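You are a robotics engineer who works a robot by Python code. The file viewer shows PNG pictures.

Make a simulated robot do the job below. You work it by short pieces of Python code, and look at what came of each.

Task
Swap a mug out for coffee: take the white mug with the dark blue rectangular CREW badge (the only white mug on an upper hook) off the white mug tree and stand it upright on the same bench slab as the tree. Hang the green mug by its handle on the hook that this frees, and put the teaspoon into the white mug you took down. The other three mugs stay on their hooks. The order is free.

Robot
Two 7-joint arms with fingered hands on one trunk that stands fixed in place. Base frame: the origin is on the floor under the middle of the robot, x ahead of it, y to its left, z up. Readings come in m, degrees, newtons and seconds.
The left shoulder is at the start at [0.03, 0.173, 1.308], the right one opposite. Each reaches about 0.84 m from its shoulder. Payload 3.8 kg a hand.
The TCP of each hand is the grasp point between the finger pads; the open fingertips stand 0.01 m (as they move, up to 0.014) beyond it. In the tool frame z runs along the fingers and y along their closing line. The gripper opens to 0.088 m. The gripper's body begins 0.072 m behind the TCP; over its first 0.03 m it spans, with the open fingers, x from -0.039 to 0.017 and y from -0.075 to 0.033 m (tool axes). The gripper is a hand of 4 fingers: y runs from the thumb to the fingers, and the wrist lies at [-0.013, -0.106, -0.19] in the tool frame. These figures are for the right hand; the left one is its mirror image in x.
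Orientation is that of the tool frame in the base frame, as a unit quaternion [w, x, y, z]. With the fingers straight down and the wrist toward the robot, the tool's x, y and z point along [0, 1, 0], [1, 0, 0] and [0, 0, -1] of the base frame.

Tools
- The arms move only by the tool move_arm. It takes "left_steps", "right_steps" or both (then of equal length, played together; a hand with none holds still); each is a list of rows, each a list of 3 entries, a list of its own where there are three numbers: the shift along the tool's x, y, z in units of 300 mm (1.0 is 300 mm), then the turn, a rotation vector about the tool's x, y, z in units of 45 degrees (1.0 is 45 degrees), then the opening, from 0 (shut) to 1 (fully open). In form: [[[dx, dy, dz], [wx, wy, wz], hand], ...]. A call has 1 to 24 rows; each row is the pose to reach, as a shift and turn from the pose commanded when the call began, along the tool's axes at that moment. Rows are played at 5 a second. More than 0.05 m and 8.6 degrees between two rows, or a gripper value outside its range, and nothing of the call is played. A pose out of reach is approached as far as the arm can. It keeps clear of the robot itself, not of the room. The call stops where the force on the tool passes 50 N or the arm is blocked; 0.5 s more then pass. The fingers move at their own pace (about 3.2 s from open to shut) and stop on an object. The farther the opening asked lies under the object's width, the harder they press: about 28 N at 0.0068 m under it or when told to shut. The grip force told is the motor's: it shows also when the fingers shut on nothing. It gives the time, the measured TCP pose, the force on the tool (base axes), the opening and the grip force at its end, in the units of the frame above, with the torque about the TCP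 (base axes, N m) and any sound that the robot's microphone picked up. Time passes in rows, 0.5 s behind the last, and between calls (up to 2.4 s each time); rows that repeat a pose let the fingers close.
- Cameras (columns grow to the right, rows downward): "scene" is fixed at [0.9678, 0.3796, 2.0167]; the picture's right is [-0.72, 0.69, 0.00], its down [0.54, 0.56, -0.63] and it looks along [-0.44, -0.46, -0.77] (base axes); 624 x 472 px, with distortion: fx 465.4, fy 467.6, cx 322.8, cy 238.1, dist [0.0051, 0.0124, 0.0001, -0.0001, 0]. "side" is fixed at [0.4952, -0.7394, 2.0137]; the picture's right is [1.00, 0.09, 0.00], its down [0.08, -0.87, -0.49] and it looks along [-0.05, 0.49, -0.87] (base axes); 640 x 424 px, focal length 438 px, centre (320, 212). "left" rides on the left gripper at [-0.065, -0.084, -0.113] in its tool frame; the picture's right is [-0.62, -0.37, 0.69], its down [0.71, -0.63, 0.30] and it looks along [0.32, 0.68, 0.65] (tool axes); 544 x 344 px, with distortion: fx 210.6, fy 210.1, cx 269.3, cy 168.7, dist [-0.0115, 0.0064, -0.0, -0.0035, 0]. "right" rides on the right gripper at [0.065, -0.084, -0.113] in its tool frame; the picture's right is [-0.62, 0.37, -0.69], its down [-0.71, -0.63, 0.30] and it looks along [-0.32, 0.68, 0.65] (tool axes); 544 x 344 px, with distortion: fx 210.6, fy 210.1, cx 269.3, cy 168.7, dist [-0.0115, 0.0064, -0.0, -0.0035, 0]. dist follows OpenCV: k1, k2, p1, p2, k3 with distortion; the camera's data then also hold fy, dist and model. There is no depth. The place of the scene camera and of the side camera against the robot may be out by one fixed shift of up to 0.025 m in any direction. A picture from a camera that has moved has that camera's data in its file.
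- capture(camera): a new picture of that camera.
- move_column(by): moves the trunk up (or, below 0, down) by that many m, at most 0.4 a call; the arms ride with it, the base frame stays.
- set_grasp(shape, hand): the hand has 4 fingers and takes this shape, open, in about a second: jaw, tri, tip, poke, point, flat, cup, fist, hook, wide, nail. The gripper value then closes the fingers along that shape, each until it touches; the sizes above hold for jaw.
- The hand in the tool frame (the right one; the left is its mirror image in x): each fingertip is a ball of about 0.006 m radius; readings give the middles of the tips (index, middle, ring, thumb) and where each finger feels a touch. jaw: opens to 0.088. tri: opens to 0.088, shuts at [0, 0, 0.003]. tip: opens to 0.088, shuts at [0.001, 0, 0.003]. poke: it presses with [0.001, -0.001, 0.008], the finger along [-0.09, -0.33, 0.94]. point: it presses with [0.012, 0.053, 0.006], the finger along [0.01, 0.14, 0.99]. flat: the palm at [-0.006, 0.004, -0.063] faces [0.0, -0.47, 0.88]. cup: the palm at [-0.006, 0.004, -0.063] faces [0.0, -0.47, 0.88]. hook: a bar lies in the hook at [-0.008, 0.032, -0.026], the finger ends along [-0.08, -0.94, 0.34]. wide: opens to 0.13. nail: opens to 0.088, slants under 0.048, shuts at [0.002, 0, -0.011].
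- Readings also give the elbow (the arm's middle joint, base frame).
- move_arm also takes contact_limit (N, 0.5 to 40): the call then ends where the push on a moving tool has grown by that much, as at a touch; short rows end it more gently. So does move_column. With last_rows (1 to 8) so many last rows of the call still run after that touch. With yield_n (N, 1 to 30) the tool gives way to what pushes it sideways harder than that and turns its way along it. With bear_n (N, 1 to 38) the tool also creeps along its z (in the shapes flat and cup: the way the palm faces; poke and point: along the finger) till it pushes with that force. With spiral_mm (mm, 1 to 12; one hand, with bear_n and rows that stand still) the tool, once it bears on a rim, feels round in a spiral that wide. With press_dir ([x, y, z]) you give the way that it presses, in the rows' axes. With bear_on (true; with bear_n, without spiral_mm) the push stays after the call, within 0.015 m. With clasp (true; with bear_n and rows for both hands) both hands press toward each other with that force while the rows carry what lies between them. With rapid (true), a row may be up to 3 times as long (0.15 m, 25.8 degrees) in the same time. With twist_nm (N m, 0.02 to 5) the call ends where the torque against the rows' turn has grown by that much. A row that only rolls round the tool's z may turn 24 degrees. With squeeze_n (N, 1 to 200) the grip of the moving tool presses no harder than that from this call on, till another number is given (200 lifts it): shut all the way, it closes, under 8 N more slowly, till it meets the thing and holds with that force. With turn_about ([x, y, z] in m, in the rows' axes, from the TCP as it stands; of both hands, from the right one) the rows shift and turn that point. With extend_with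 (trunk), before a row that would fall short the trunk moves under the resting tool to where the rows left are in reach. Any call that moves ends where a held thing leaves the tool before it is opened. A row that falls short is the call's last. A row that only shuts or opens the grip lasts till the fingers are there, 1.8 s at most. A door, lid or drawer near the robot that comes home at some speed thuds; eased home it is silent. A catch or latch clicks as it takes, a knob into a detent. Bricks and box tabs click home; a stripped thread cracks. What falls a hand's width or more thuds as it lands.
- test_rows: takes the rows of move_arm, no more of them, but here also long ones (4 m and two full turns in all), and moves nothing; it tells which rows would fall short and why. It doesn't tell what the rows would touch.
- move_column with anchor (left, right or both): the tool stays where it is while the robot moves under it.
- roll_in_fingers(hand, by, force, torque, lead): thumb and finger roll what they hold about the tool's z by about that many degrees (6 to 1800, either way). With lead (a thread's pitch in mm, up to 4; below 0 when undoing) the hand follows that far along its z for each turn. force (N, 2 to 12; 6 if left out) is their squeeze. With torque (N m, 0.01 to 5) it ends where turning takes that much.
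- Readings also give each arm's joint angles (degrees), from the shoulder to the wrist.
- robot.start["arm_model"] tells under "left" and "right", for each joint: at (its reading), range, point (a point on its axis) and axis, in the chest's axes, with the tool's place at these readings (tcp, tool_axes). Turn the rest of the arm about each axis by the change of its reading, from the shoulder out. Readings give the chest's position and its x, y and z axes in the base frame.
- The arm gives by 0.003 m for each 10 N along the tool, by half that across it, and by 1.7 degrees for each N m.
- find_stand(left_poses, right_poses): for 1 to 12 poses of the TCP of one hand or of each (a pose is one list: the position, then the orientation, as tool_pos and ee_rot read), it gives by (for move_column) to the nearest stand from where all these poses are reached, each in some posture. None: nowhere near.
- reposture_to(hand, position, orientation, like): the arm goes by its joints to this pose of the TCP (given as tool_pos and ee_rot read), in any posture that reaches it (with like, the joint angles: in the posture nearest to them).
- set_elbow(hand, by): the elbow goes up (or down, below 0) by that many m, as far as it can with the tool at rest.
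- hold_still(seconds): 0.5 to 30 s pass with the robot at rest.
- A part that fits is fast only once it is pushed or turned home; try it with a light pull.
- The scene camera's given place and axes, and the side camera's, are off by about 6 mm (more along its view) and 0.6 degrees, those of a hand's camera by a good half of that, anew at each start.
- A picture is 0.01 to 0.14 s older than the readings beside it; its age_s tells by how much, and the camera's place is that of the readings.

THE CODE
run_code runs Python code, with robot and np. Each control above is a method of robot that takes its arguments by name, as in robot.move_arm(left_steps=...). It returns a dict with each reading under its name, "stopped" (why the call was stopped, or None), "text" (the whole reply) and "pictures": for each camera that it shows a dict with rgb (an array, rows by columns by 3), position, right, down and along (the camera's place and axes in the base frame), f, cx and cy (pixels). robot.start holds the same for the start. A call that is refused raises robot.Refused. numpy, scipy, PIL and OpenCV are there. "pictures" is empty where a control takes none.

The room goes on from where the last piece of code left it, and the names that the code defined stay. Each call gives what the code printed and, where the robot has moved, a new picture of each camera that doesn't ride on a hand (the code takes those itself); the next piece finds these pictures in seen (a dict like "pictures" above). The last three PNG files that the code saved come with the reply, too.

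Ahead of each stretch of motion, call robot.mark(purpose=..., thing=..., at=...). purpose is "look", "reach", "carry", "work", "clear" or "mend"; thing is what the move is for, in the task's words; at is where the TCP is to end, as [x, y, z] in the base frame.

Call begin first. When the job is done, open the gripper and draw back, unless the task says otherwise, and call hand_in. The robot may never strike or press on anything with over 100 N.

Request:
begin()

```text
The code runs in /workdir/runs/start0.
time_s: 0.0
left_tool_pos: [0.5389, 0.0172, 1.3958]
left_ee_rot: [0.0, 0.707, 0.707, 0.0]
left_force: [1.5, -0.9, 0.5]
left_torque: [0.01, -0.02, 0.04]
left_grip_width: 0.0875
left_grip_force: 0.1
left_shape: jaw
left_fingertips: [[-0.0043, 0.0495, 0.0023], [0.0088, 0.0501, 0.0022], [0.023, 0.05, 0.0], [-0.0001, -0.0502, 0.0013]]
left_joint angles: [-29.2, 25.4, 1.0, 83.8, -43.2, 52.6, 44.8]
left_elbow: [0.1778, 0.1899, 1.5965]
right_tool_pos: [0.35, -0.4002, 1.4679]
right_ee_rot: [0.001, 0.707, 0.707, 0.001]
right_force: [-0.4, -0.5, -1.0]
right_torque: [0.0, 0.05, 0.01]
right_grip_width: 0.0877
right_grip_force: 0.1
right_shape: jaw
right_fingertips: [[0.0049, 0.0494, 0.0023], [-0.009, 0.0501, 0.003], [-0.023, 0.05, -0.0005], [0.0004, -0.0499, 0.0007]]
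right_joint angles: [30.0, -14.9, 2.7, 94.3, 2.8, 59.3, -34.4]
right_elbow: [-0.0109, -0.2601, 1.622]
trunk travel left (down, up): [-0.315, 0.275]
chest position: [0.0008, -0.0005, 1.3094]
chest axes: [[1.0, 0.0, -0.0002], [0.0, 1.0, 0.0001], [0.0002, -0.0001, 1.0]]
at 0 s; pictures: scene, side
```

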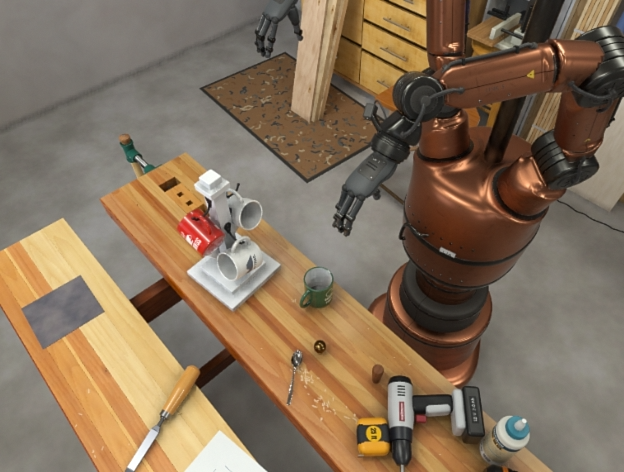

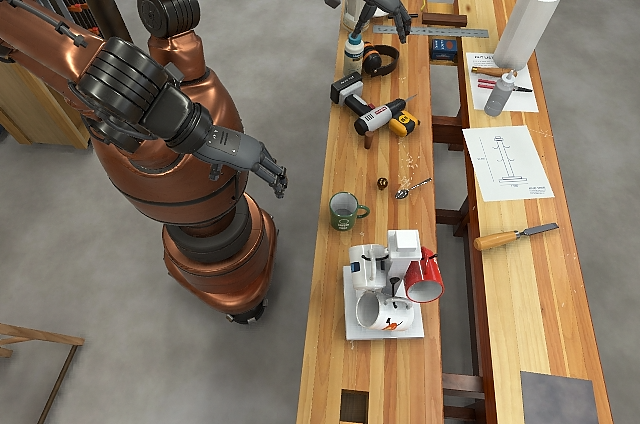

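```python
import numpy as np, cv2
from PIL import Image
print(robot.start.keys())
print(robot.start['arm_model'])
P = robot.start['pictures']
for k,v in P.items():
    print(k,{a:b for a,b in v.items() if a!='rgb'})
def crop(pic,box,s,name):
    im=Image.fromarray(np.asarray(pic['rgb']).astype(np.uint8)).crop(box)
    im=im.resize((int(im.width*s),int(im.height*s)),Image.BICUBIC); im.save(name)
crop(P['scene'],(160,150,360,420),4,'a.png')
crop(P['side'],(310,160,470,350),5,'b.png')
r=robot.capture(camera='left'); print(r['text']); l0=r['pictures']['left']
r=robot.capture(camera='right'); r0=r['pictures']['right']
Image.fromarray(np.vstack([l0['rgb'],r0['rgb']])).resize((1088,1376),Image.BICUBIC).save('c.png')
```

```text
dict_keys(['stopped', 'text', 'time_s', 'left_tool_pos', 'left_ee_rot', 'left_force', 'left_torque', 'left_grip_width', 'left_grip_force', 'left_shape', 'left_fingertips', 'left_joint angles', 'left_elbow', 'right_tool_pos', 'right_ee_rot', 'right_force', 'right_torque', 'right_grip_width', 'right_grip_force', 'right_shape', 'right_fingertips', 'right_joint angles', 'right_elbow', 'trunk travel left (down, up)', 'chest position', 'chest axes', 'pictures', 'arm_model'])
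{'left': {'at': [-29.21, 25.37, 0.95, 83.83, -43.22, 52.57, 44.75], 'range': [[-129.0, 129.0], [-84.0, 118.0], [-147.0, 147.0], [2.0, 147.0], [-164.0, 164.0], [-115.0, 115.0], [-172.0, 172.0]], 'point': [[0.0298, 0.1193, -0.1483], [0.0297, 0.1735, 0.0003], [0.0659, 0.1845, 0.0893], [0.1779, 0.1898, 0.2883], [0.2659, 0.1427, 0.3079], [0.4311, 0.0296, 0.2784], [0.4732, 0.0296, 0.2225]], 'axis': [[-0.0002, 0.343, 0.9394], [0.488, 0.8199, -0.2993], [-0.3738, -0.1135, -0.9206], [0.5011, 0.8105, -0.3034], [-0.8162, 0.5591, 0.1457], [0.5621, 0.7102, 0.4238], [-0.6021, 0.0, 0.7985]], 'slides': [False, False, False, False, False, False, False], 'tcp': [0.537, 0.017, 0.0886], 'tool_axes': [[0.0, 1.0, -0.0001], [1.0, 0.0, 0.0003], [0.0003, -0.0001, -1.0]]}, 'right': {'at': [30.01, -14.94, 2.73, 94.3, 2.84, 59.27, -34.4], 'range': [[-129.0, 129.0], [-84.0, 118.0], [-147.0, 147.0], [2.0, 147.0], [-164.0, 164.0], [-115.0, 115.0], [-172.0, 172.0]], 'point': [[0.0298, -0.1191, -0.1483], [0.0297, -0.1733, 0.0003], [0.0081, -0.1937, 0.0923], [-0.0118, -0.2589, 0.3104], [0.0658, -0.314, 0.3461], [0.2427, -0.4123, 0.35], [0.2848, -0.4123, 0.2941]], 'axis': [[0.0002, 0.3428, -0.9394], [0.5001, 0.8134, 0.297], [-0.2234, -0.2101, 0.9518], [0.4597, 0.8384, 0.293], [0.8739, -0.4858, 0.019], [0.4512, 0.8251, 0.34], [0.602, -0.0002, -0.7985]], 'slides': [False, False, False, False, False, False, False], 'tcp': [0.3486, -0.3997, 0.1602], 'tool_axes': [[0.0001, 1.0, -0.0001], [1.0, -0.0001, 0.0002], [0.0002, -0.0001, -1.0]]}}
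scene {'position': array([0.9678, 0.3796, 2.0167]), 'right': array([-0.7216,  0.6923,  0.    ]), 'down': array([ 0.536 ,  0.5587, -0.633 ]), 'along': array([-0.4382, -0.4567, -0.7742]), 'f': 465.4, 'cx': 322.8, 'cy': 238.1, 'fy': 467.6, 'dist': array([ 0.0051,  0.0124,  0.0001, -0.0001,  0.    ]), 'model': 'radial', 'age_s': 0.124}
right {'position': array([ 0.265 , -0.3349,  1.5816]), 'right': array([ 0.3682, -0.6201,  0.6927]), 'down': array([-0.6299, -0.7145, -0.3047]), 'along': array([ 0.6839, -0.3241, -0.6537]), 'f': 210.6, 'cx': 269.3, 'cy': 168.7, 'fy': 210.1, 'dist': array([-0.0115,  0.0064, -0.    , -0.0035,  0.    ]), 'model': 'radial', 'age_s': 0.021}
left {'position': array([ 0.4549, -0.0479,  1.5085]), 'right': array([-0.3693, -0.6202, -0.6921]), 'down': array([-0.6307,  0.7142, -0.3035]), 'along': array([ 0.6825,  0.3244, -0.6549]), 'f': 210.6, 'cx': 269.3, 'cy': 168.7, 'fy': 210.1, 'dist': array([-0.0115,  0.0064, -0.    , -0.0035,  0.    ]), 'model': 'radial', 'age_s': 0.026}
side {'position': array([ 0.4952, -0.7394,  2.0137]), 'right': array([0.9955, 0.0949, 0.    ]), 'down': array([ 0.0827, -0.8675, -0.4905]), 'along': array([-0.0466,  0.4883, -0.8714]), 'f': 437.8, 'cx': 320.0, 'cy': 212.0, 'age_s': 0.101}
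taken
at 0 s; pictures: a.png, b.png, c.png
```

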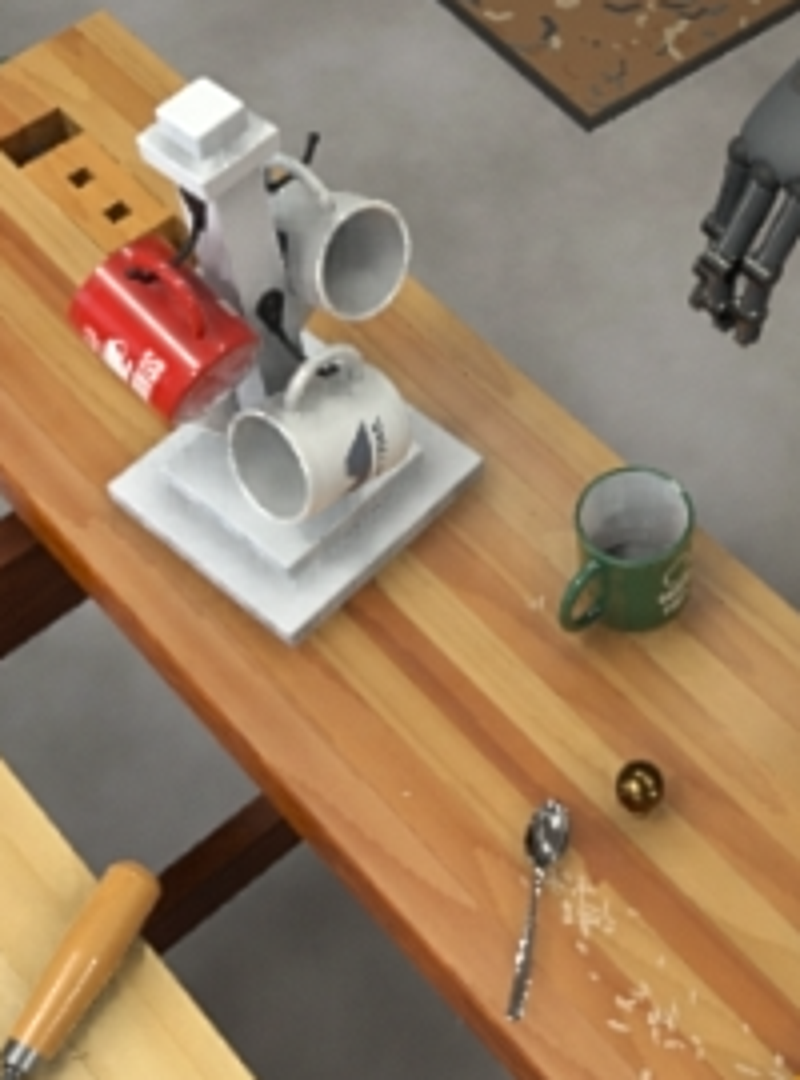

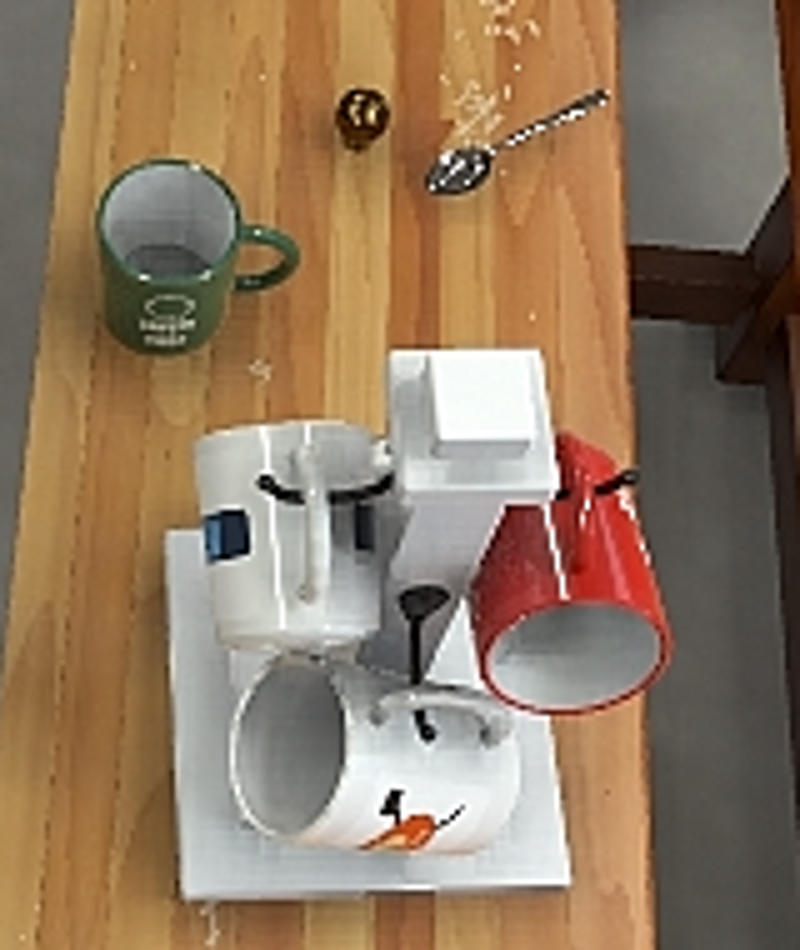

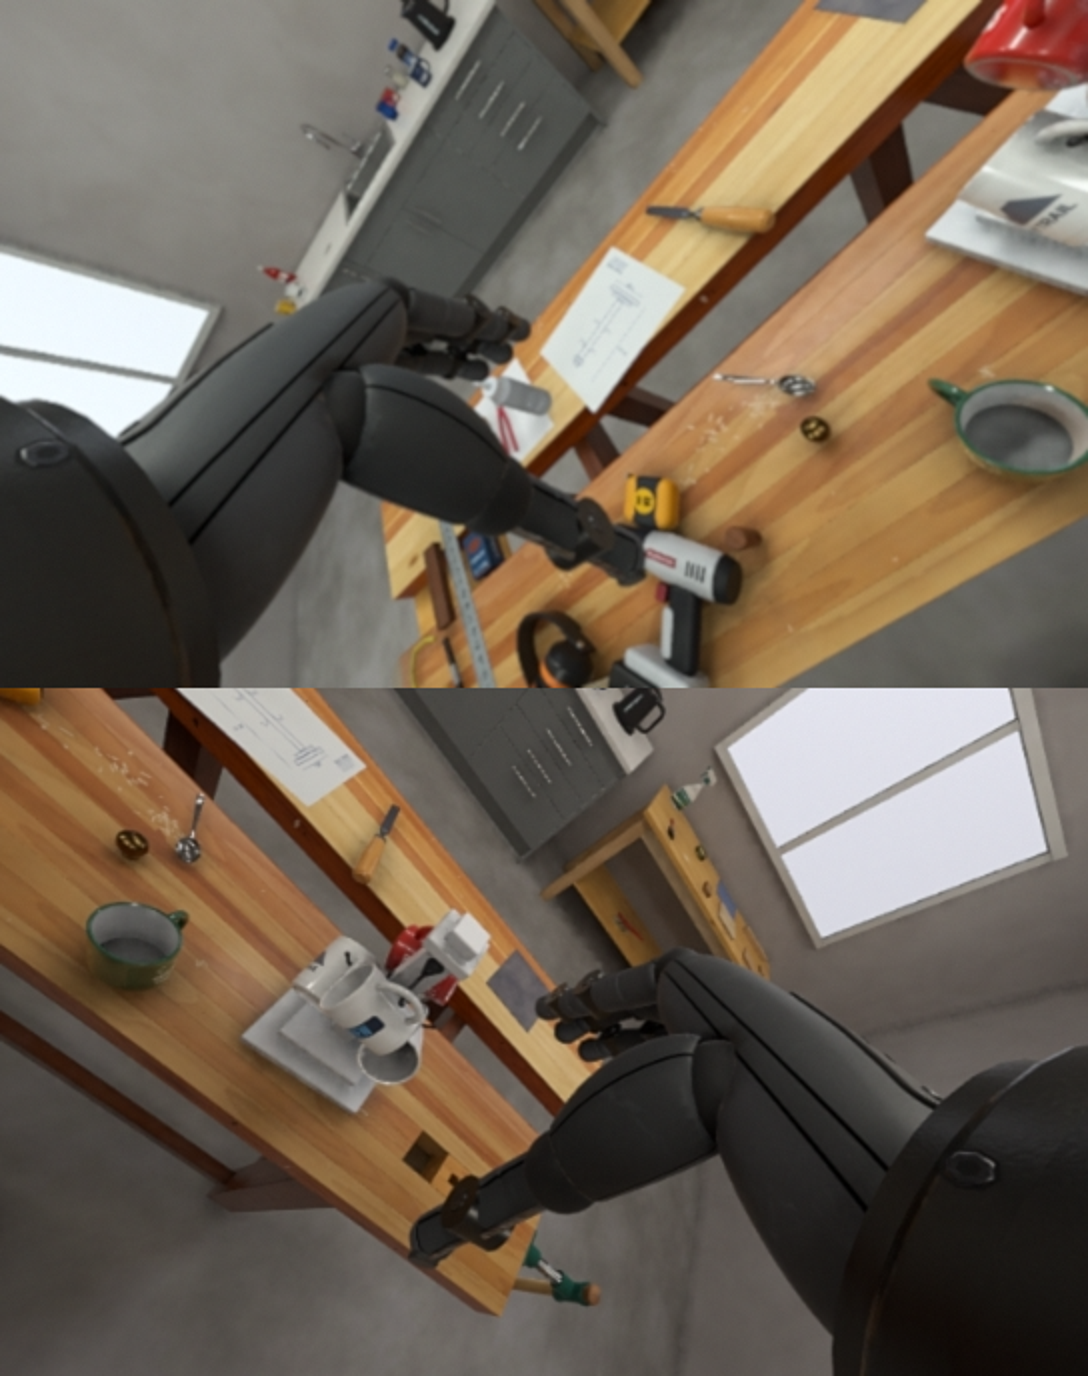

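```python
from PIL import ImageDraw
from scipy.spatial.transform import Rotation as Rot
from scipy.optimize import least_squares
def cap(cam,n=6):
    ims=[]
    for i in range(n):
        p=robot.capture(camera=cam)['pictures'][cam]; ims.append(np.asarray(p['rgb']).astype(float))
    p=dict(p); p['rgb']=np.clip(np.mean(ims,0),0,255).astype(np.uint8); p['sd']=np.std(ims,0).mean(); return p
def K(p): return np.array([[p['f'],0,p['cx']],[0,p.get('fy',p['f']),p['cy']],[0,0,1.]])
def D(p): return np.asarray(p.get('dist',np.zeros(5)),float)
def RM(p): return np.array([p['right'],p['down'],p['along']],float)
def ray(p,uv):
    x=cv2.undistortPoints(np.array([[uv]],float),K(p),D(p))[0,0]
    d=RM(p).T@np.array([x[0],x[1],1]); return d/np.linalg.norm(d)
def proj(p,X):
    X=np.atleast_2d(np.asarray(X,float)); Xc=(X-p['position'])@RM(p).T
    uv,_=cv2.projectPoints(Xc,np.zeros(3),np.zeros(3),K(p),D(p)); return uv[:,0]
def tri(obs):
    A=np.zeros((3,3));b=np.zeros(3)
    for p,uv in obs:
        d=ray(p,uv);M=np.eye(3)-np.outer(d,d);A+=M;b+=M@p['position']
    X=np.linalg.solve(A,b); return X,[np.round(proj(p,X)[0]-uv,1) for p,uv in obs]
def onz(p,uv,z):
    d=ray(p,uv); return p['position']+d*(z-p['position'][2])/d[2]
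def gcrop(pic,box,s,name=None,grid=10,pts=None,lines=None,gam=1.0):
    a=np.asarray(pic['rgb']).astype(float)
    a=(255*(a/255)**gam).astype(np.uint8)
    im=Image.fromarray(a).crop(box)
    im=im.resize((int(im.width*s),int(im.height*s)),Image.LANCZOS); d=ImageDraw.Draw(im)
    T=lambda u,v:((u-box[0]+.5)*s,(v-box[1]+.5)*s)
    if grid:
        for u in range(-(-box[0]//grid)*grid,box[2],grid):
            d.text((T(u,0)[0]-8,0),str(u),fill=(0,255,255))
            for v in range(-(-box[1]//grid)*grid,box[3],grid):
                x,y=T(u,v); d.ellipse((x-1,y-1,x+1,y+1),fill=(0,255,255))
        for v in range(-(-box[1]//grid)*grid,box[3],grid): d.text((0,T(0,v)[1]-5),str(v),fill=(0,255,255))
    if pts is not None:
        for uv in proj(pic,pts):
            x,y=T(*uv); d.ellipse((x-2,y-2,x+2,y+2),fill=(255,0,255))
    if lines is not None:
        for L in lines:
            d.line([T(*uv) for uv in proj(pic,L)],fill=(255,0,255),width=1)
    if name: im.save(name)
    return im
C0={c:cap(c,8) for c in ['scene','side','left','right']}
print({c:C0[c]['sd'] for c in C0})
gcrop(C0['scene'],(170,160,290,320),7,'a.png')
gcrop(C0['side'],(335,220,455,350),8,'b.png')
gcrop(C0['right'],(110,100,260,220),7,'c.png',gam=.8)
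```

```text
{'scene': np.float64(0.7137590083832728), 'side': np.float64(0.7172279173542773), 'left': np.float64(3.323057577952717), 'right': np.float64(4.129292181442523)}
at 0 s; pictures: a.png, b.png, c.png
```

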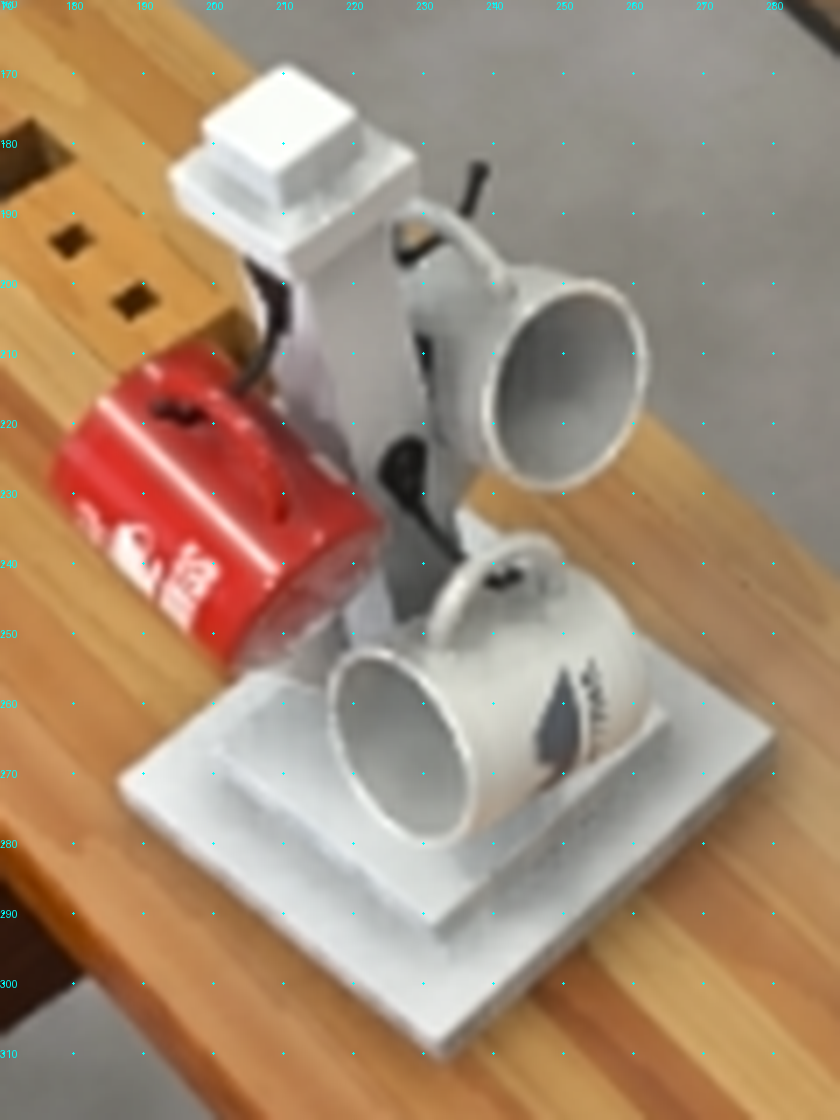

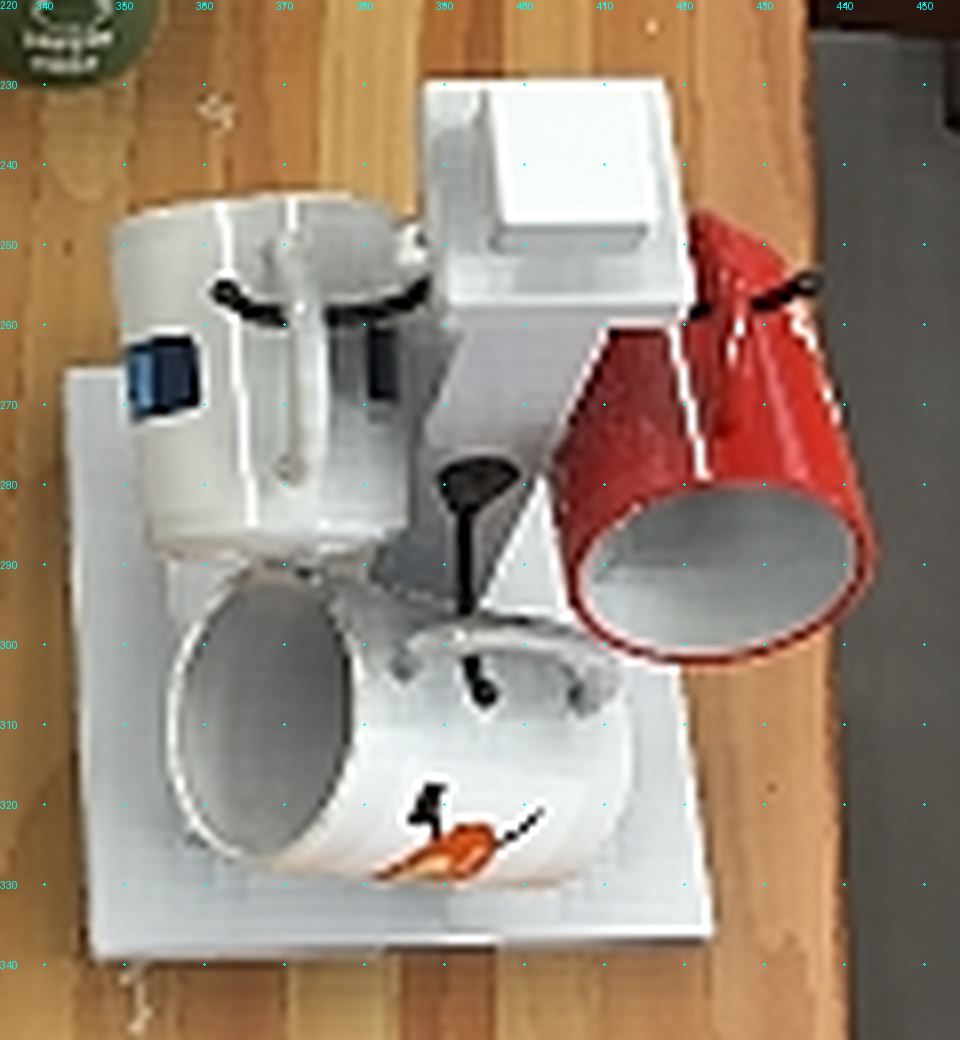

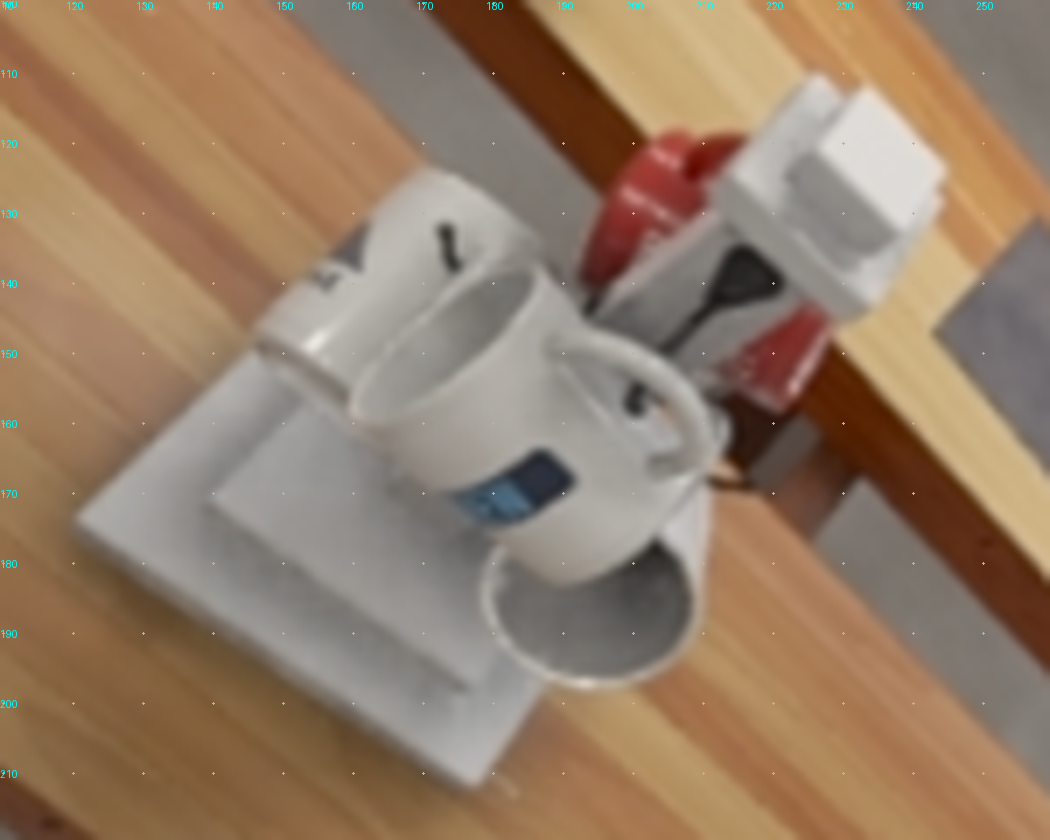

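```python
def hcat(ims,name):
    W=sum(i.width for i in ims);H=max(i.height for i in ims);o=Image.new('RGB',(W,H));x=0
    for i in ims:o.paste(i,(x,0));x+=i.width
    o.save(name)
def vcat(ims,name):
    W=max(i.width for i in ims);H=sum(i.height for i in ims);o=Image.new('RGB',(W,H));x=0
    for i in ims:o.paste(i,(0,x));x+=i.height
    o.save(name)
gcrop(C0['scene'],(270,255,350,415),7,'a.png')
gcrop(C0['side'],(320,165,445,240),9,'b.png')
vcat([gcrop(C0['right'],(30,45,120,160),6,gam=.8),gcrop(C0['left'],(350,170,544,250),5.5,gam=.8)],'c.png')
```

```text
at 0 s; pictures: a.png, b.png, c.png
```

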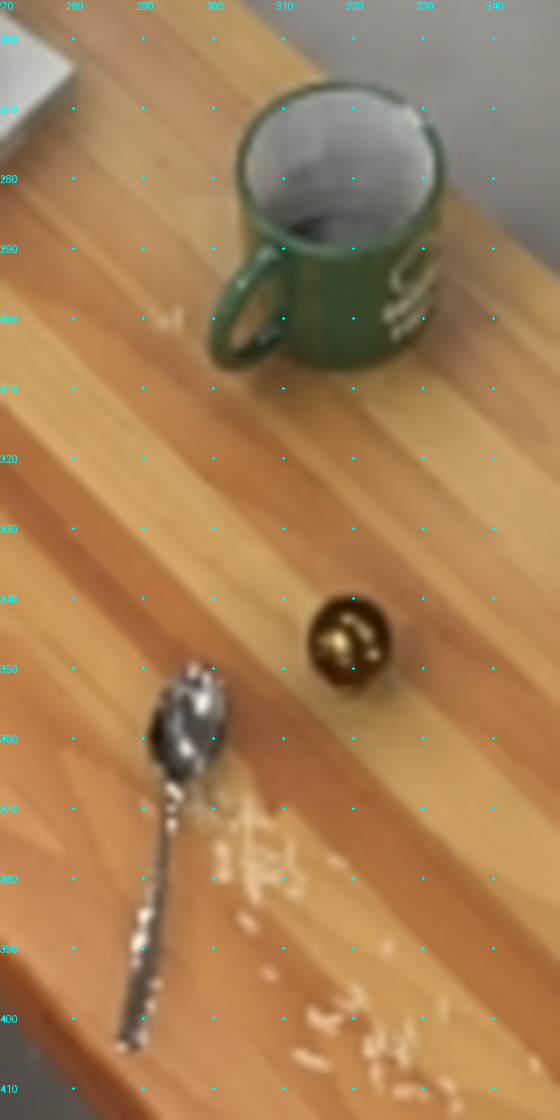

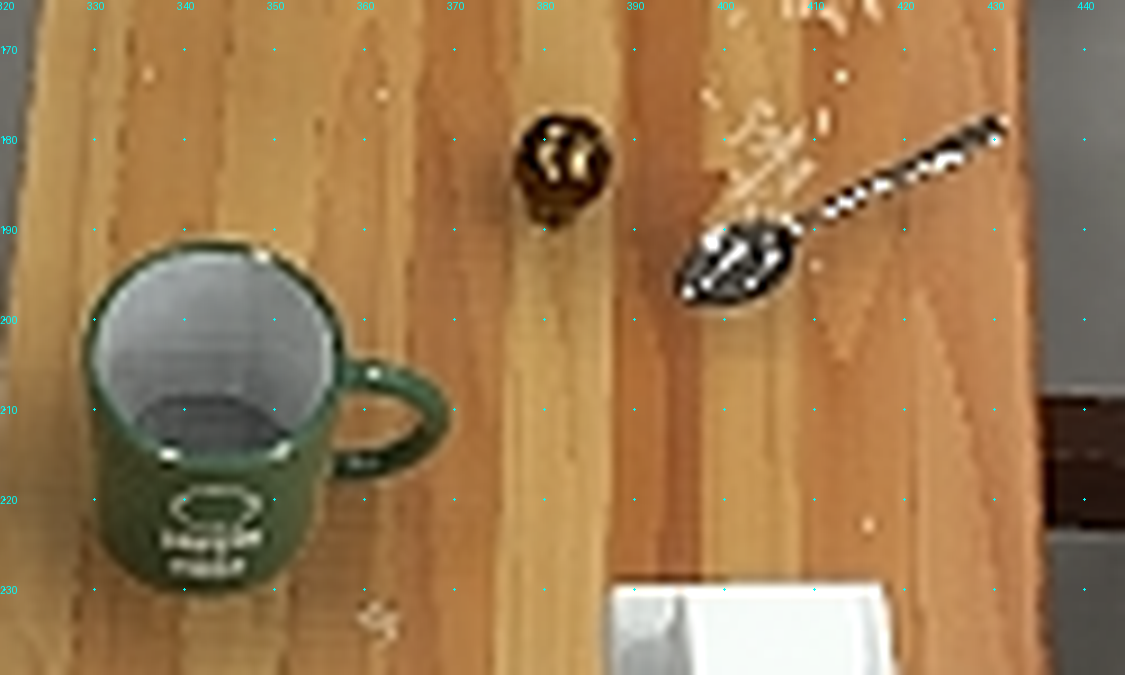

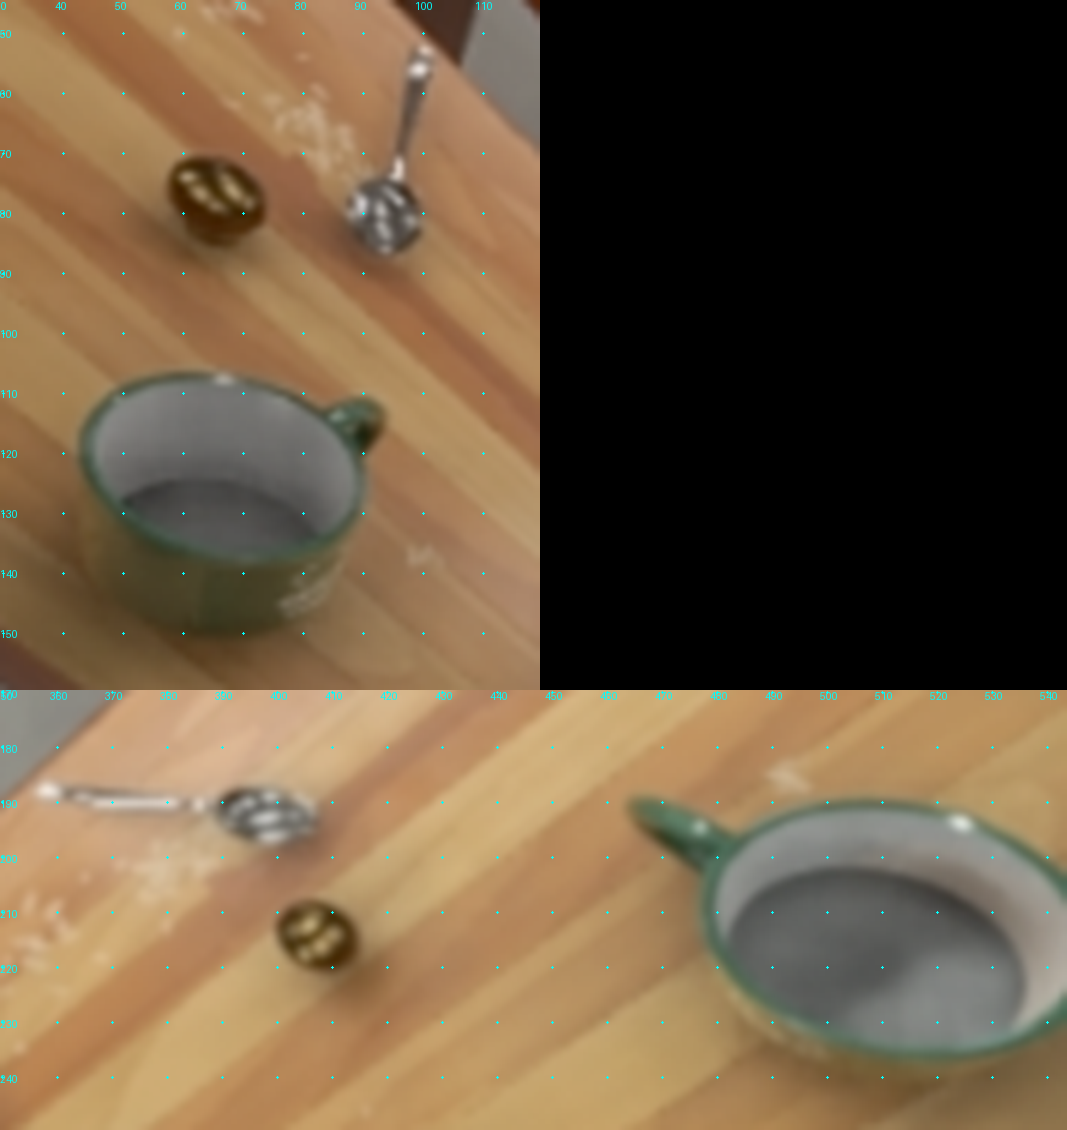

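```python
gcrop(C0['side'],(440,110,620,424),3.5,'a.png',grid=20)
vcat([gcrop(C0['right'],(90,0,280,110),5,gam=.8),gcrop(C0['left'],(260,90,480,215),4.5,gam=.8)],'b.png')
hcat([gcrop(C0['scene'],(0,210,280,472),3,grid=20)],'c.png')
```

```text
at 0 s; pictures: a.png, b.png, c.png
```

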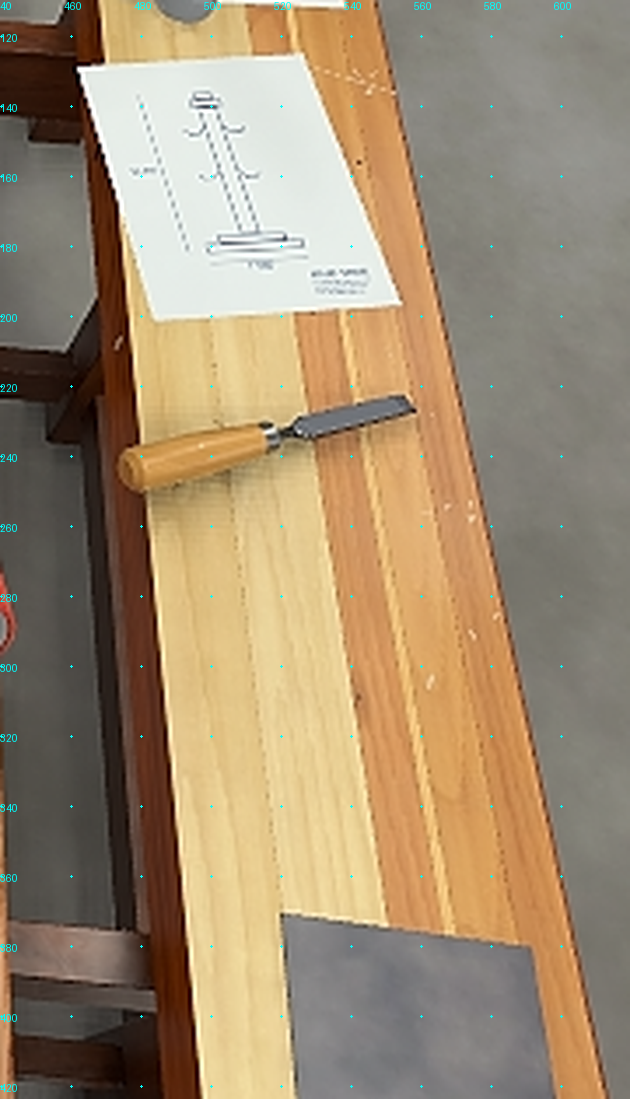

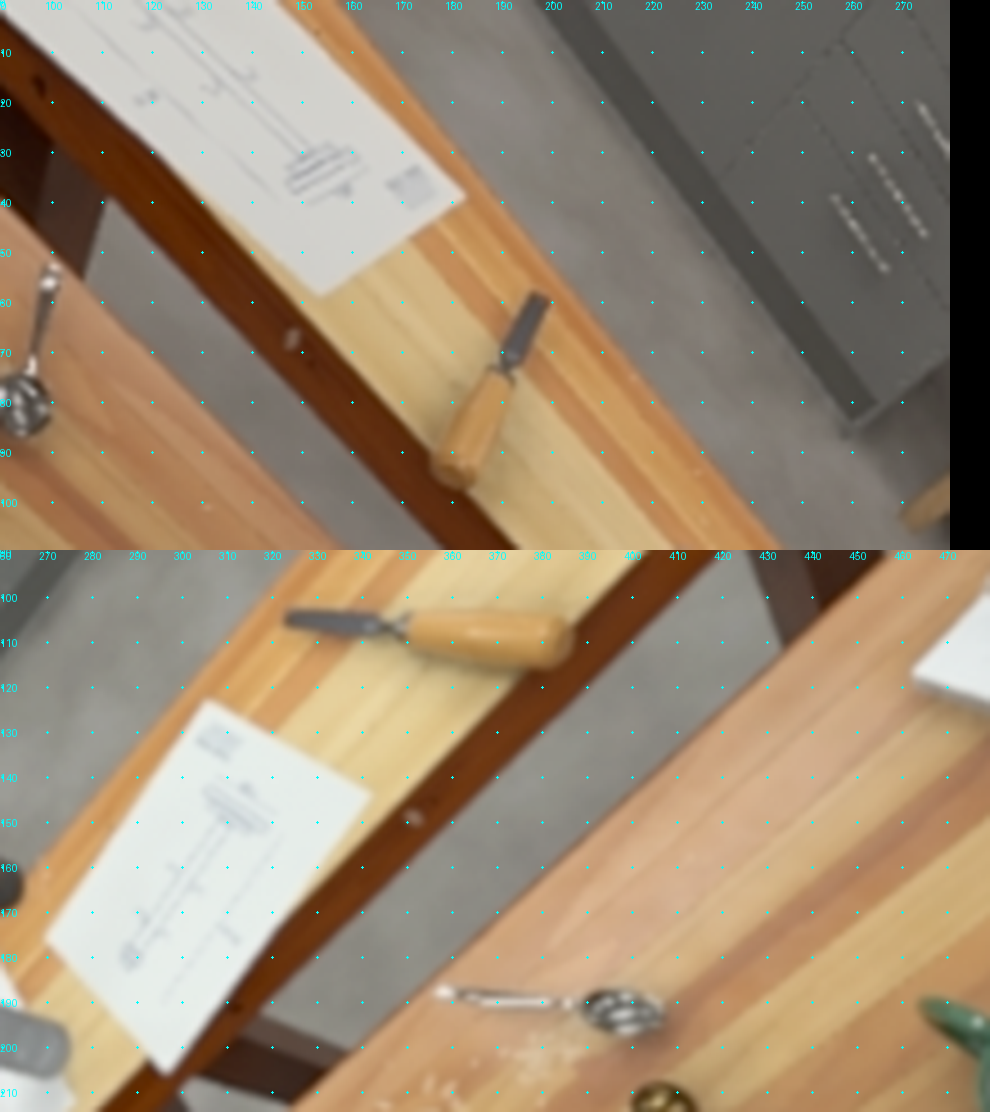

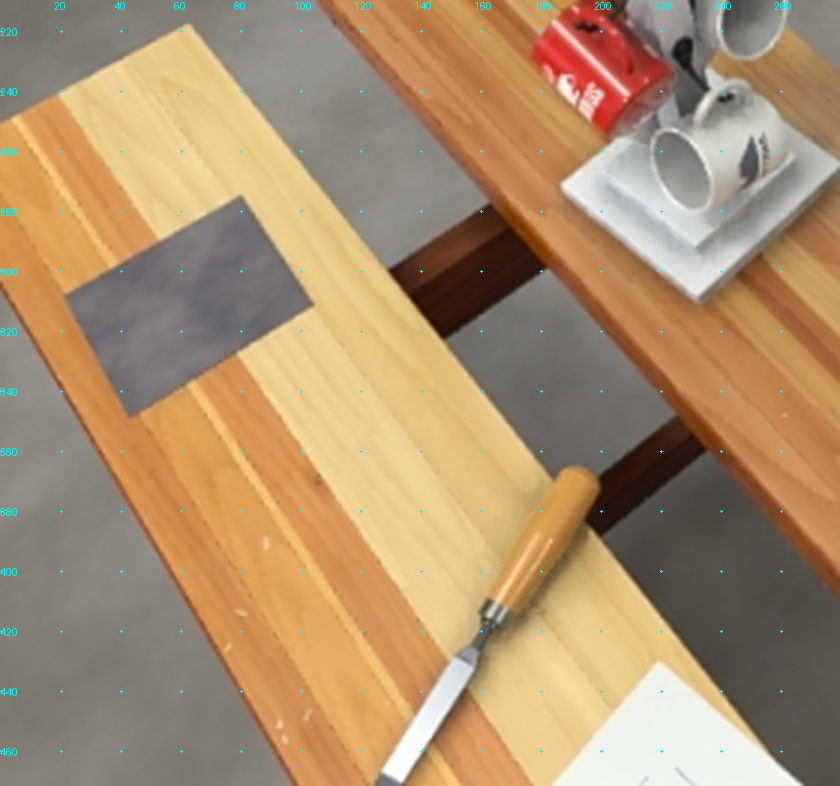

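```python
TP={
'knob':dict(scene=(319.5,346.1),side=(382,182.8),right=(65.3,76.8),left=(407.3,214.2)),
'pA':dict(scene=(219.2,429.6),side=(484.3,201.2),right=(153.6,59),left=(342,143.5)),
'pB':dict(side=(554.3,196.3),right=(183,39),left=(305.5,122.3)),
'pC':dict(side=(461.8,128.8),left=(296.4,206.4)),
'pD':dict(side=(526,124.8),left=(269.3,176)),
'b++':dict(scene=(231.8,309),left=(462,117.2)),
'b-+':dict(scene=(280,264.2),side=(342.6,265.5),right=(120.3,173.6)),
'b--':dict(side=(346,338.8),right=(177.3,211.6)),
'b+-':dict(scene=(186.3,271.2),side=(423.5,336.3)),
't--':dict(scene=(210.2,168.6),side=(397.3,247.5),right=(238,132.4)),
't-+':dict(scene=(220.6,176.3),side=(395.3,230.5),right=(226.2,121.3)),
't++':dict(scene=(209,185.2),right=(233,112)),
't+-':dict(scene=(198.3,177.5),side=(416.3,247.3),right=(244.6,123.2)),
'w-+':dict(scene=(229,182),side=(387.4,229.6),right=(213.8,124.5)),
'w++':dict(scene=(210.5,196),side=(417.4,229.3),right=(226,109.7)),
'w+-':dict(scene=(193.6,184.3),side=(420.8,257.2)),
'w--':dict(side=(389.8,257.7),right=(233.8,142.7)),
'tip':dict(scene=(237.9,183.8),side=(362.6,256),right=(200.3,157.5)),
's1':dict(scene=(104.3,310.8),side=(520,370.3),right=(242.7,147)),
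's2':dict(scene=(42.5,348.6),side=(591.3,380),right=(257.5,130.3)),
'chip':dict(scene=(294,300.3),side=(361.6,233.5),right=(99.5,137),left=(493,185.3)),
'spend':dict(scene=(288,404.3),side=(431,178.3),left=(356,187.5),right=(100.3,52)),
'c2':dict(scene=(307.9,393.5),side=(413,173)),
'c3':dict(scene=(305,386.2),side=(411,177.8)),
}
for k,o in TP.items():
    X,e=tri([(C0[c],uv) for c,uv in o.items()]); print(k,np.round(X,4),dict(zip(o,[tuple(map(float,x)) for x in e])))
def q2R(q): return Rot.from_quat([q[1],q[2],q[3],q[0]]).as_matrix()
def R2q(R):
    q=Rot.from_matrix(R).as_quat(); return [float(q[3]),float(q[0]),float(q[1]),float(q[2])]
S=robot.start
tips={h:np.array(S[h+'_tool_pos'])+np.array(S[h+'_fingertips'])@q2R(S[h+'_ee_rot']).T for h in ['left','right']}
al=np.vstack(list(tips.values()))
print(proj(C0['scene'],al),proj(C0['side'],al))
hcat([gcrop(C0['scene'],(320,195,370,245),10,pts=al,gam=.6),gcrop(C0['scene'],(245,15,315,65),10,pts=al,gam=.6)],'a.png')
hcat([gcrop(C0['side'],(250,155,300,205),10,pts=al,gam=.6),gcrop(C0['side'],(345,0,420,50),10,pts=al,gam=.6)],'b.png')
```

```text
knob [ 0.6036 -0.0133  0.9259] {'scene': (-0.3, 1.0), 'side': (-2.3, -0.3), 'right': (2.4, -0.2), 'left': (-0.3, -0.1)}
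pA [ 0.9072 -0.0318  0.8968] {'scene': (-0.4, 1.9), 'side': (-3.5, 0.0), 'right': (1.6, -0.1), 'left': (-0.5, -0.6)}
pB [1.1278 0.0091 0.8852] {'side': (-1.8, 1.3), 'right': (0.8, 0.1), 'left': (-1.3, 0.4)}
pC [0.8682 0.2477 0.8841] {'side': (-1.3, 1.2), 'left': (-1.4, -0.4)}
pD [1.0834 0.2861 0.882 ] {'side': (-1.2, 1.5), 'left': (-1.3, -0.1)}
b++ [ 0.695  -0.2572  0.9195] {'scene': (0.8, 0.6), 'left': (0.5, -1.2)}
b-+ [ 0.5064 -0.282   0.9176] {'scene': (-0.2, 1.1), 'side': (-2.3, -0.8), 'right': (2.4, -0.4)}
b-- [ 0.535  -0.4705  0.8879] {'side': (-0.3, 0.2), 'right': (0.0, -0.3)}
b+- [ 0.7198 -0.4518  0.9217] {'scene': (-1.8, 0.4), 'side': (-1.9, -0.9)}
t-- [ 0.5979 -0.3862  1.2735] {'scene': (-0.1, 2.5), 'side': (-4.2, -0.4), 'right': (3.4, -1.0)}
t-+ [ 0.5942 -0.3517  1.2719] {'scene': (-0.4, 2.0), 'side': (-4.0, 0.3), 'right': (2.7, -1.6)}
t++ [ 0.6246 -0.3484  1.2703] {'scene': (1.3, 0.8), 'right': (1.5, 0.2)}
t+- [ 0.6339 -0.3825  1.2724] {'scene': (-0.2, 2.2), 'side': (-3.8, -0.0), 'right': (2.8, -1.0)}
w-+ [ 0.5813 -0.341   1.2524] {'scene': (-0.1, 2.1), 'side': (-4.1, 0.3), 'right': (3.0, -1.7)}
w++ [ 0.6394 -0.3344  1.2519] {'scene': (-0.5, 2.1), 'side': (-4.2, 0.3), 'right': (2.6, -1.5)}
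w+- [ 0.6478 -0.3931  1.2583] {'scene': (-1.9, 0.5), 'side': (-2.2, -1.0)}
w-- [ 0.5951 -0.3948  1.2385] {'side': (-0.8, 1.0), 'right': (0.0, -1.1)}
tip [ 0.5397 -0.3747  1.1952] {'scene': (-0.1, 1.9), 'side': (-3.8, -0.3), 'right': (3.0, -1.2)}
s1 [ 0.9507 -0.5063  0.8986] {'scene': (-0.9, 2.0), 'side': (-4.4, -1.0), 'right': (1.8, -0.2)}
s2 [ 1.118  -0.5132  0.896 ] {'scene': (-0.5, 2.6), 'side': (-5.2, -0.6), 'right': (2.0, -0.4)}
chip [ 0.553  -0.1716  0.8999] {'scene': (-0.7, 1.4), 'side': (-2.4, -0.9), 'right': (2.3, -0.5), 'left': (1.2, 0.2)}
spend [0.7537 0.0349 0.9008] {'scene': (-0.4, 1.3), 'side': (-2.6, -0.5), 'left': (-0.5, -0.5), 'right': (1.9, 0.5)}
c2 [0.7032 0.047  0.9047] {'scene': (-1.3, 0.6), 'side': (-1.0, -0.5)}
c3 [0.6965 0.0287 0.9049] {'scene': (-1.5, 0.6), 'side': (-1.2, -0.6)}
[[334.15179546 230.22386827]
 [339.2031971  234.53723899]
 [345.11833949 238.28471268]
 [374.25001312 202.38312322]
 [265.63277995  61.31282171]
 [261.43758133  59.287896  ]
 [257.34480862  55.37014669]
 [297.73072543  43.96312402]] [[399.55674256  46.89856826]
 [399.89312905  42.56990168]
 [400.0518707   37.08391638]
 [351.45104503  41.99595307]
 [277.76280462 186.63756361]
 [276.93341688 194.86546127]
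 [275.26894644 201.79455725]
 [211.10358175 183.35604159]]
at 0 s; pictures: a.png, b.png
```

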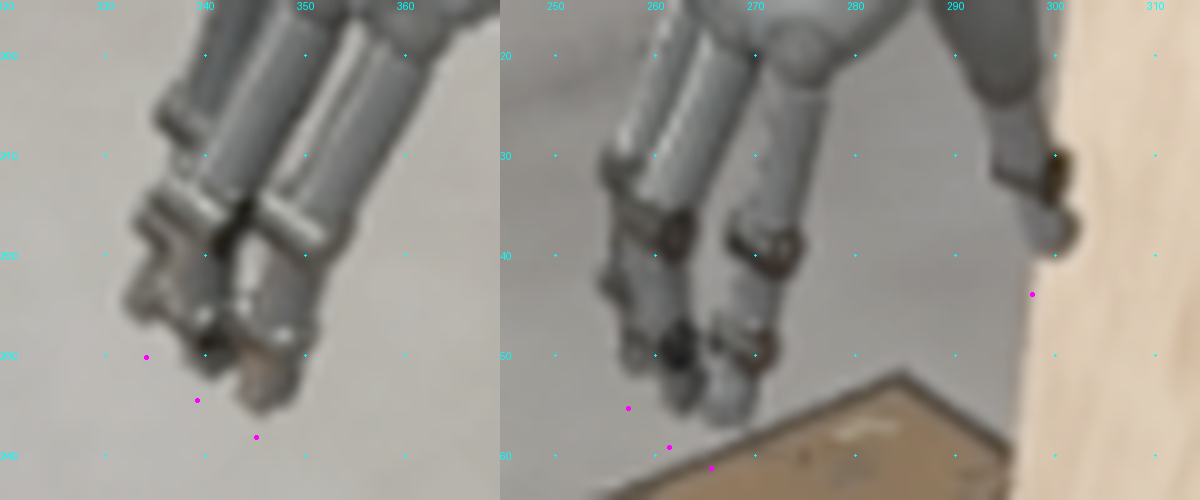

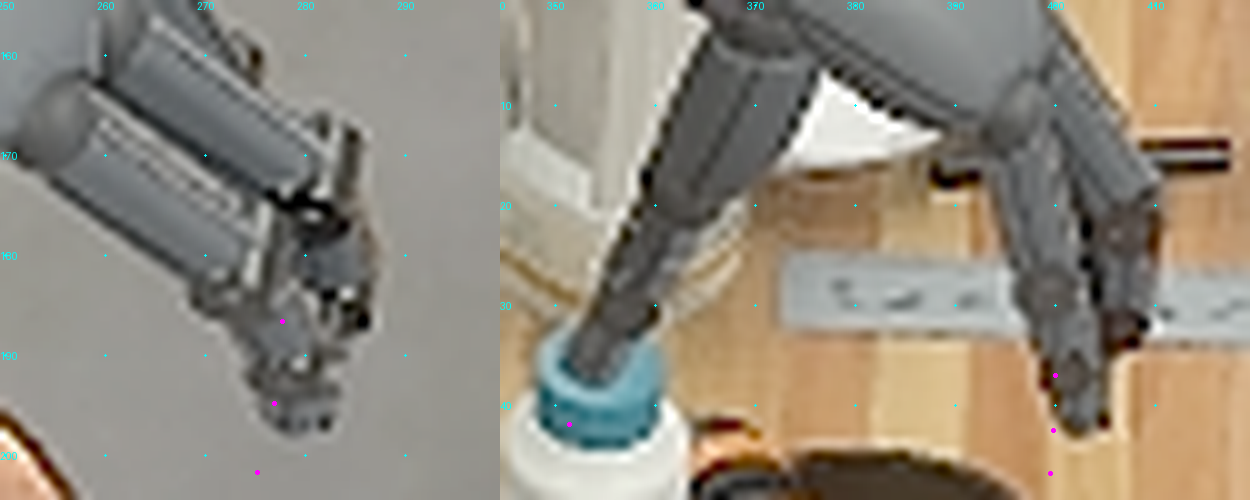

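```python
KP=[('scene',tips['left'][2],(346,233.3)),('scene',tips['left'][1],(340.3,229.8)),('scene',tips['right'][0],(267.3,54.6)),('scene',tips['right'][1],(262.8,53.5)),('scene',tips['right'][3],(299.7,37.6)),
('side',tips['right'][2],(279.4,195)),('side',tips['left'][0],(402.8,40.7)),('side',tips['left'][3],(353.8,35.6))]
cams=['scene','side','left','right']
def adj(p,d):
    q=dict(p); M=RM(p); U,_,Vt=np.linalg.svd(M); M=U@Vt
    q['position']=p['position']+M.T@d[:3]; M2=Rot.from_rotvec(d[3:6]).as_matrix()@M
    q['right'],q['down'],q['along']=M2; return q
names=list(TP)
X0=np.array([tri([(C0[c],uv) for c,uv in TP[k].items()])[0] for k in names])
def unpack(x):
    sh=x[:3]; cc={}
    for i,c in enumerate(cams):
        cc[c]=adj(C0[c],x[3+6*i:9+6*i])
        if i<2: cc[c]['position']=cc[c]['position']+sh
    return cc,dict(zip(names,x[28:].reshape(-1,3)))
def res(x):
    cc,X=unpack(x); r=list(x[:3]/.014)
    for i,c in enumerate(cams):
        s=1 if i<2 else .55
        r+=list(x[3+6*i:6+6*i]/(np.array([.004,.004,.006])*s))+list(x[6+6*i:9+6*i]/(np.radians(.4)*s))
    for k in names:
        for c,uv in TP[k].items(): r+=list((proj(cc[c],X[k])[0]-uv)/.4)
    for c,P_,uv in KP: r+=list((proj(cc[c],P_)[0]-uv)/.6)
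    for k in ['pA','pB','pC','pD','s1','s2','chip','c2','c3']: r.append((X[k][2]-x[27])/.0007)
    for g in [['b++','b-+','b--','b+-'],['t++','t-+','t--','t+-'],['w++','w-+','w--','w+-']]:
        z=np.array([X[k][2] for k in g]); r+=list((z-z.mean())/.0005)
    return np.array(r)
sol=least_squares(res,np.r_[np.zeros(27),.9,X0.ravel()],loss='soft_l1',x_scale=.01)
CC,XX=unpack(sol.x); BA=sol.x.copy()
print(np.round(sol.x[:3],4),np.round(sol.x[3:27].reshape(4,6),4),sol.x[27],np.std(sol.fun))
for k in names: print(k,np.round(XX[k],4),[tuple(map(float,np.round(proj(CC[c],XX[k])[0]-uv,1))) for c,uv in TP[k].items()])
for c,P_,uv in KP: print(np.round(proj(CC[c],P_)[0]-uv,1))
```

```text
[-0.0041 -0.0046 -0.0095] [[ 0.0001 -0.0002 -0.008   0.0094  0.0025  0.0031]
 [-0.0012  0.0027  0.0042 -0.0024 -0.0004 -0.0005]
 [ 0.0005  0.0005 -0.0003 -0.0008 -0.0011 -0.0029]
 [ 0.001   0.0021  0.0019  0.0016 -0.0043  0.0056]] 0.8822130520626481 0.5290963691027838
knob [ 0.6059 -0.0125  0.9087] [(0.1, 0.0), (-0.0, -0.2), (0.1, 0.1), (0.0, 0.0)]
pA [ 0.9122 -0.0317  0.8822] [(-0.3, 0.0), (-0.3, -0.1), (0.1, -0.1), (0.1, 0.1)]
pB [1.1232 0.0039 0.8824] [(0.1, 0.3), (-0.1, -0.1), (-0.0, 0.2)]
pC [0.864  0.2428 0.8821] [(-0.2, -0.2), (0.0, -0.4)]
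pD [1.0765 0.2792 0.8822] [(-0.1, -0.0), (-0.1, -0.2)]
b++ [ 0.7006 -0.2621  0.8978] [(0.1, -0.2), (-0.1, -0.1)]
b-+ [ 0.5083 -0.2846  0.898 ] [(0.2, 0.0), (0.2, 0.4), (-0.1, -0.0)]
b-- [ 0.53   -0.4774  0.8979] [(0.2, -0.2), (0.1, 0.5)]
b+- [ 0.7216 -0.4537  0.8979] [(0.2, -0.0), (0.1, 0.1)]
t-- [ 0.6002 -0.3899  1.2611] [(0.1, 0.7), (0.0, -0.1), (0.2, 0.5)]
t-+ [ 0.5961 -0.355   1.2608] [(-0.1, -0.2), (-0.0, 0.1), (-0.1, -0.2)]
t++ [ 0.6319 -0.3504  1.2607] [(-0.1, -0.5), (-0.1, -0.2)]
t+- [ 0.6358 -0.3862  1.261 ] [(0.1, 0.0), (0.3, -0.1), (-0.2, 0.4)]
w-+ [ 0.5834 -0.3442  1.2404] [(0.1, 0.2), (-0.2, 0.3), (0.1, -0.3)]
w++ [ 0.6416 -0.3375  1.2404] [(-0.2, 0.1), (-0.2, 0.0), (-0.1, -0.1)]
w+- [ 0.6476 -0.3961  1.2403] [(0.0, -0.1), (0.1, -0.0)]
w-- [ 0.5897 -0.4018  1.2403] [(0.2, -0.4), (0.1, 0.7)]
tip [ 0.5417 -0.3784  1.1822] [(0.1, 0.0), (-0.2, 0.2), (0.1, -0.3)]
s1 [ 0.9563 -0.5098  0.8823] [(-0.3, -0.0), (-0.1, 0.0), (-0.4, -0.0)]
s2 [ 1.1247 -0.5163  0.8821] [(0.1, 0.0), (-0.0, 0.1), (0.3, -0.3)]
chip [ 0.555  -0.1735  0.8822] [(-0.4, -0.0), (-0.0, -0.1), (0.1, -0.1), (0.1, 0.3)]
spend [0.7574 0.0362 0.8852] [(-0.1, 0.0), (0.1, -0.8), (0.1, -0.0), (-0.1, 0.3)]
c2 [0.7036 0.0495 0.8822] [(0.2, -0.0), (0.2, 0.1)]
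c3 [0.6969 0.0311 0.8823] [(0.1, 0.0), (0.0, 0.1)]
[0.4 0.1]
[ 0.2 -0.2]
[-0.3  0.5]
[-0.  -0.4]
[-0.4  0.1]
[-1. -0.]
[0.2 0.1]
[0.6 0.3]
at 0 s; pictures: none, as the robot has not moved
```

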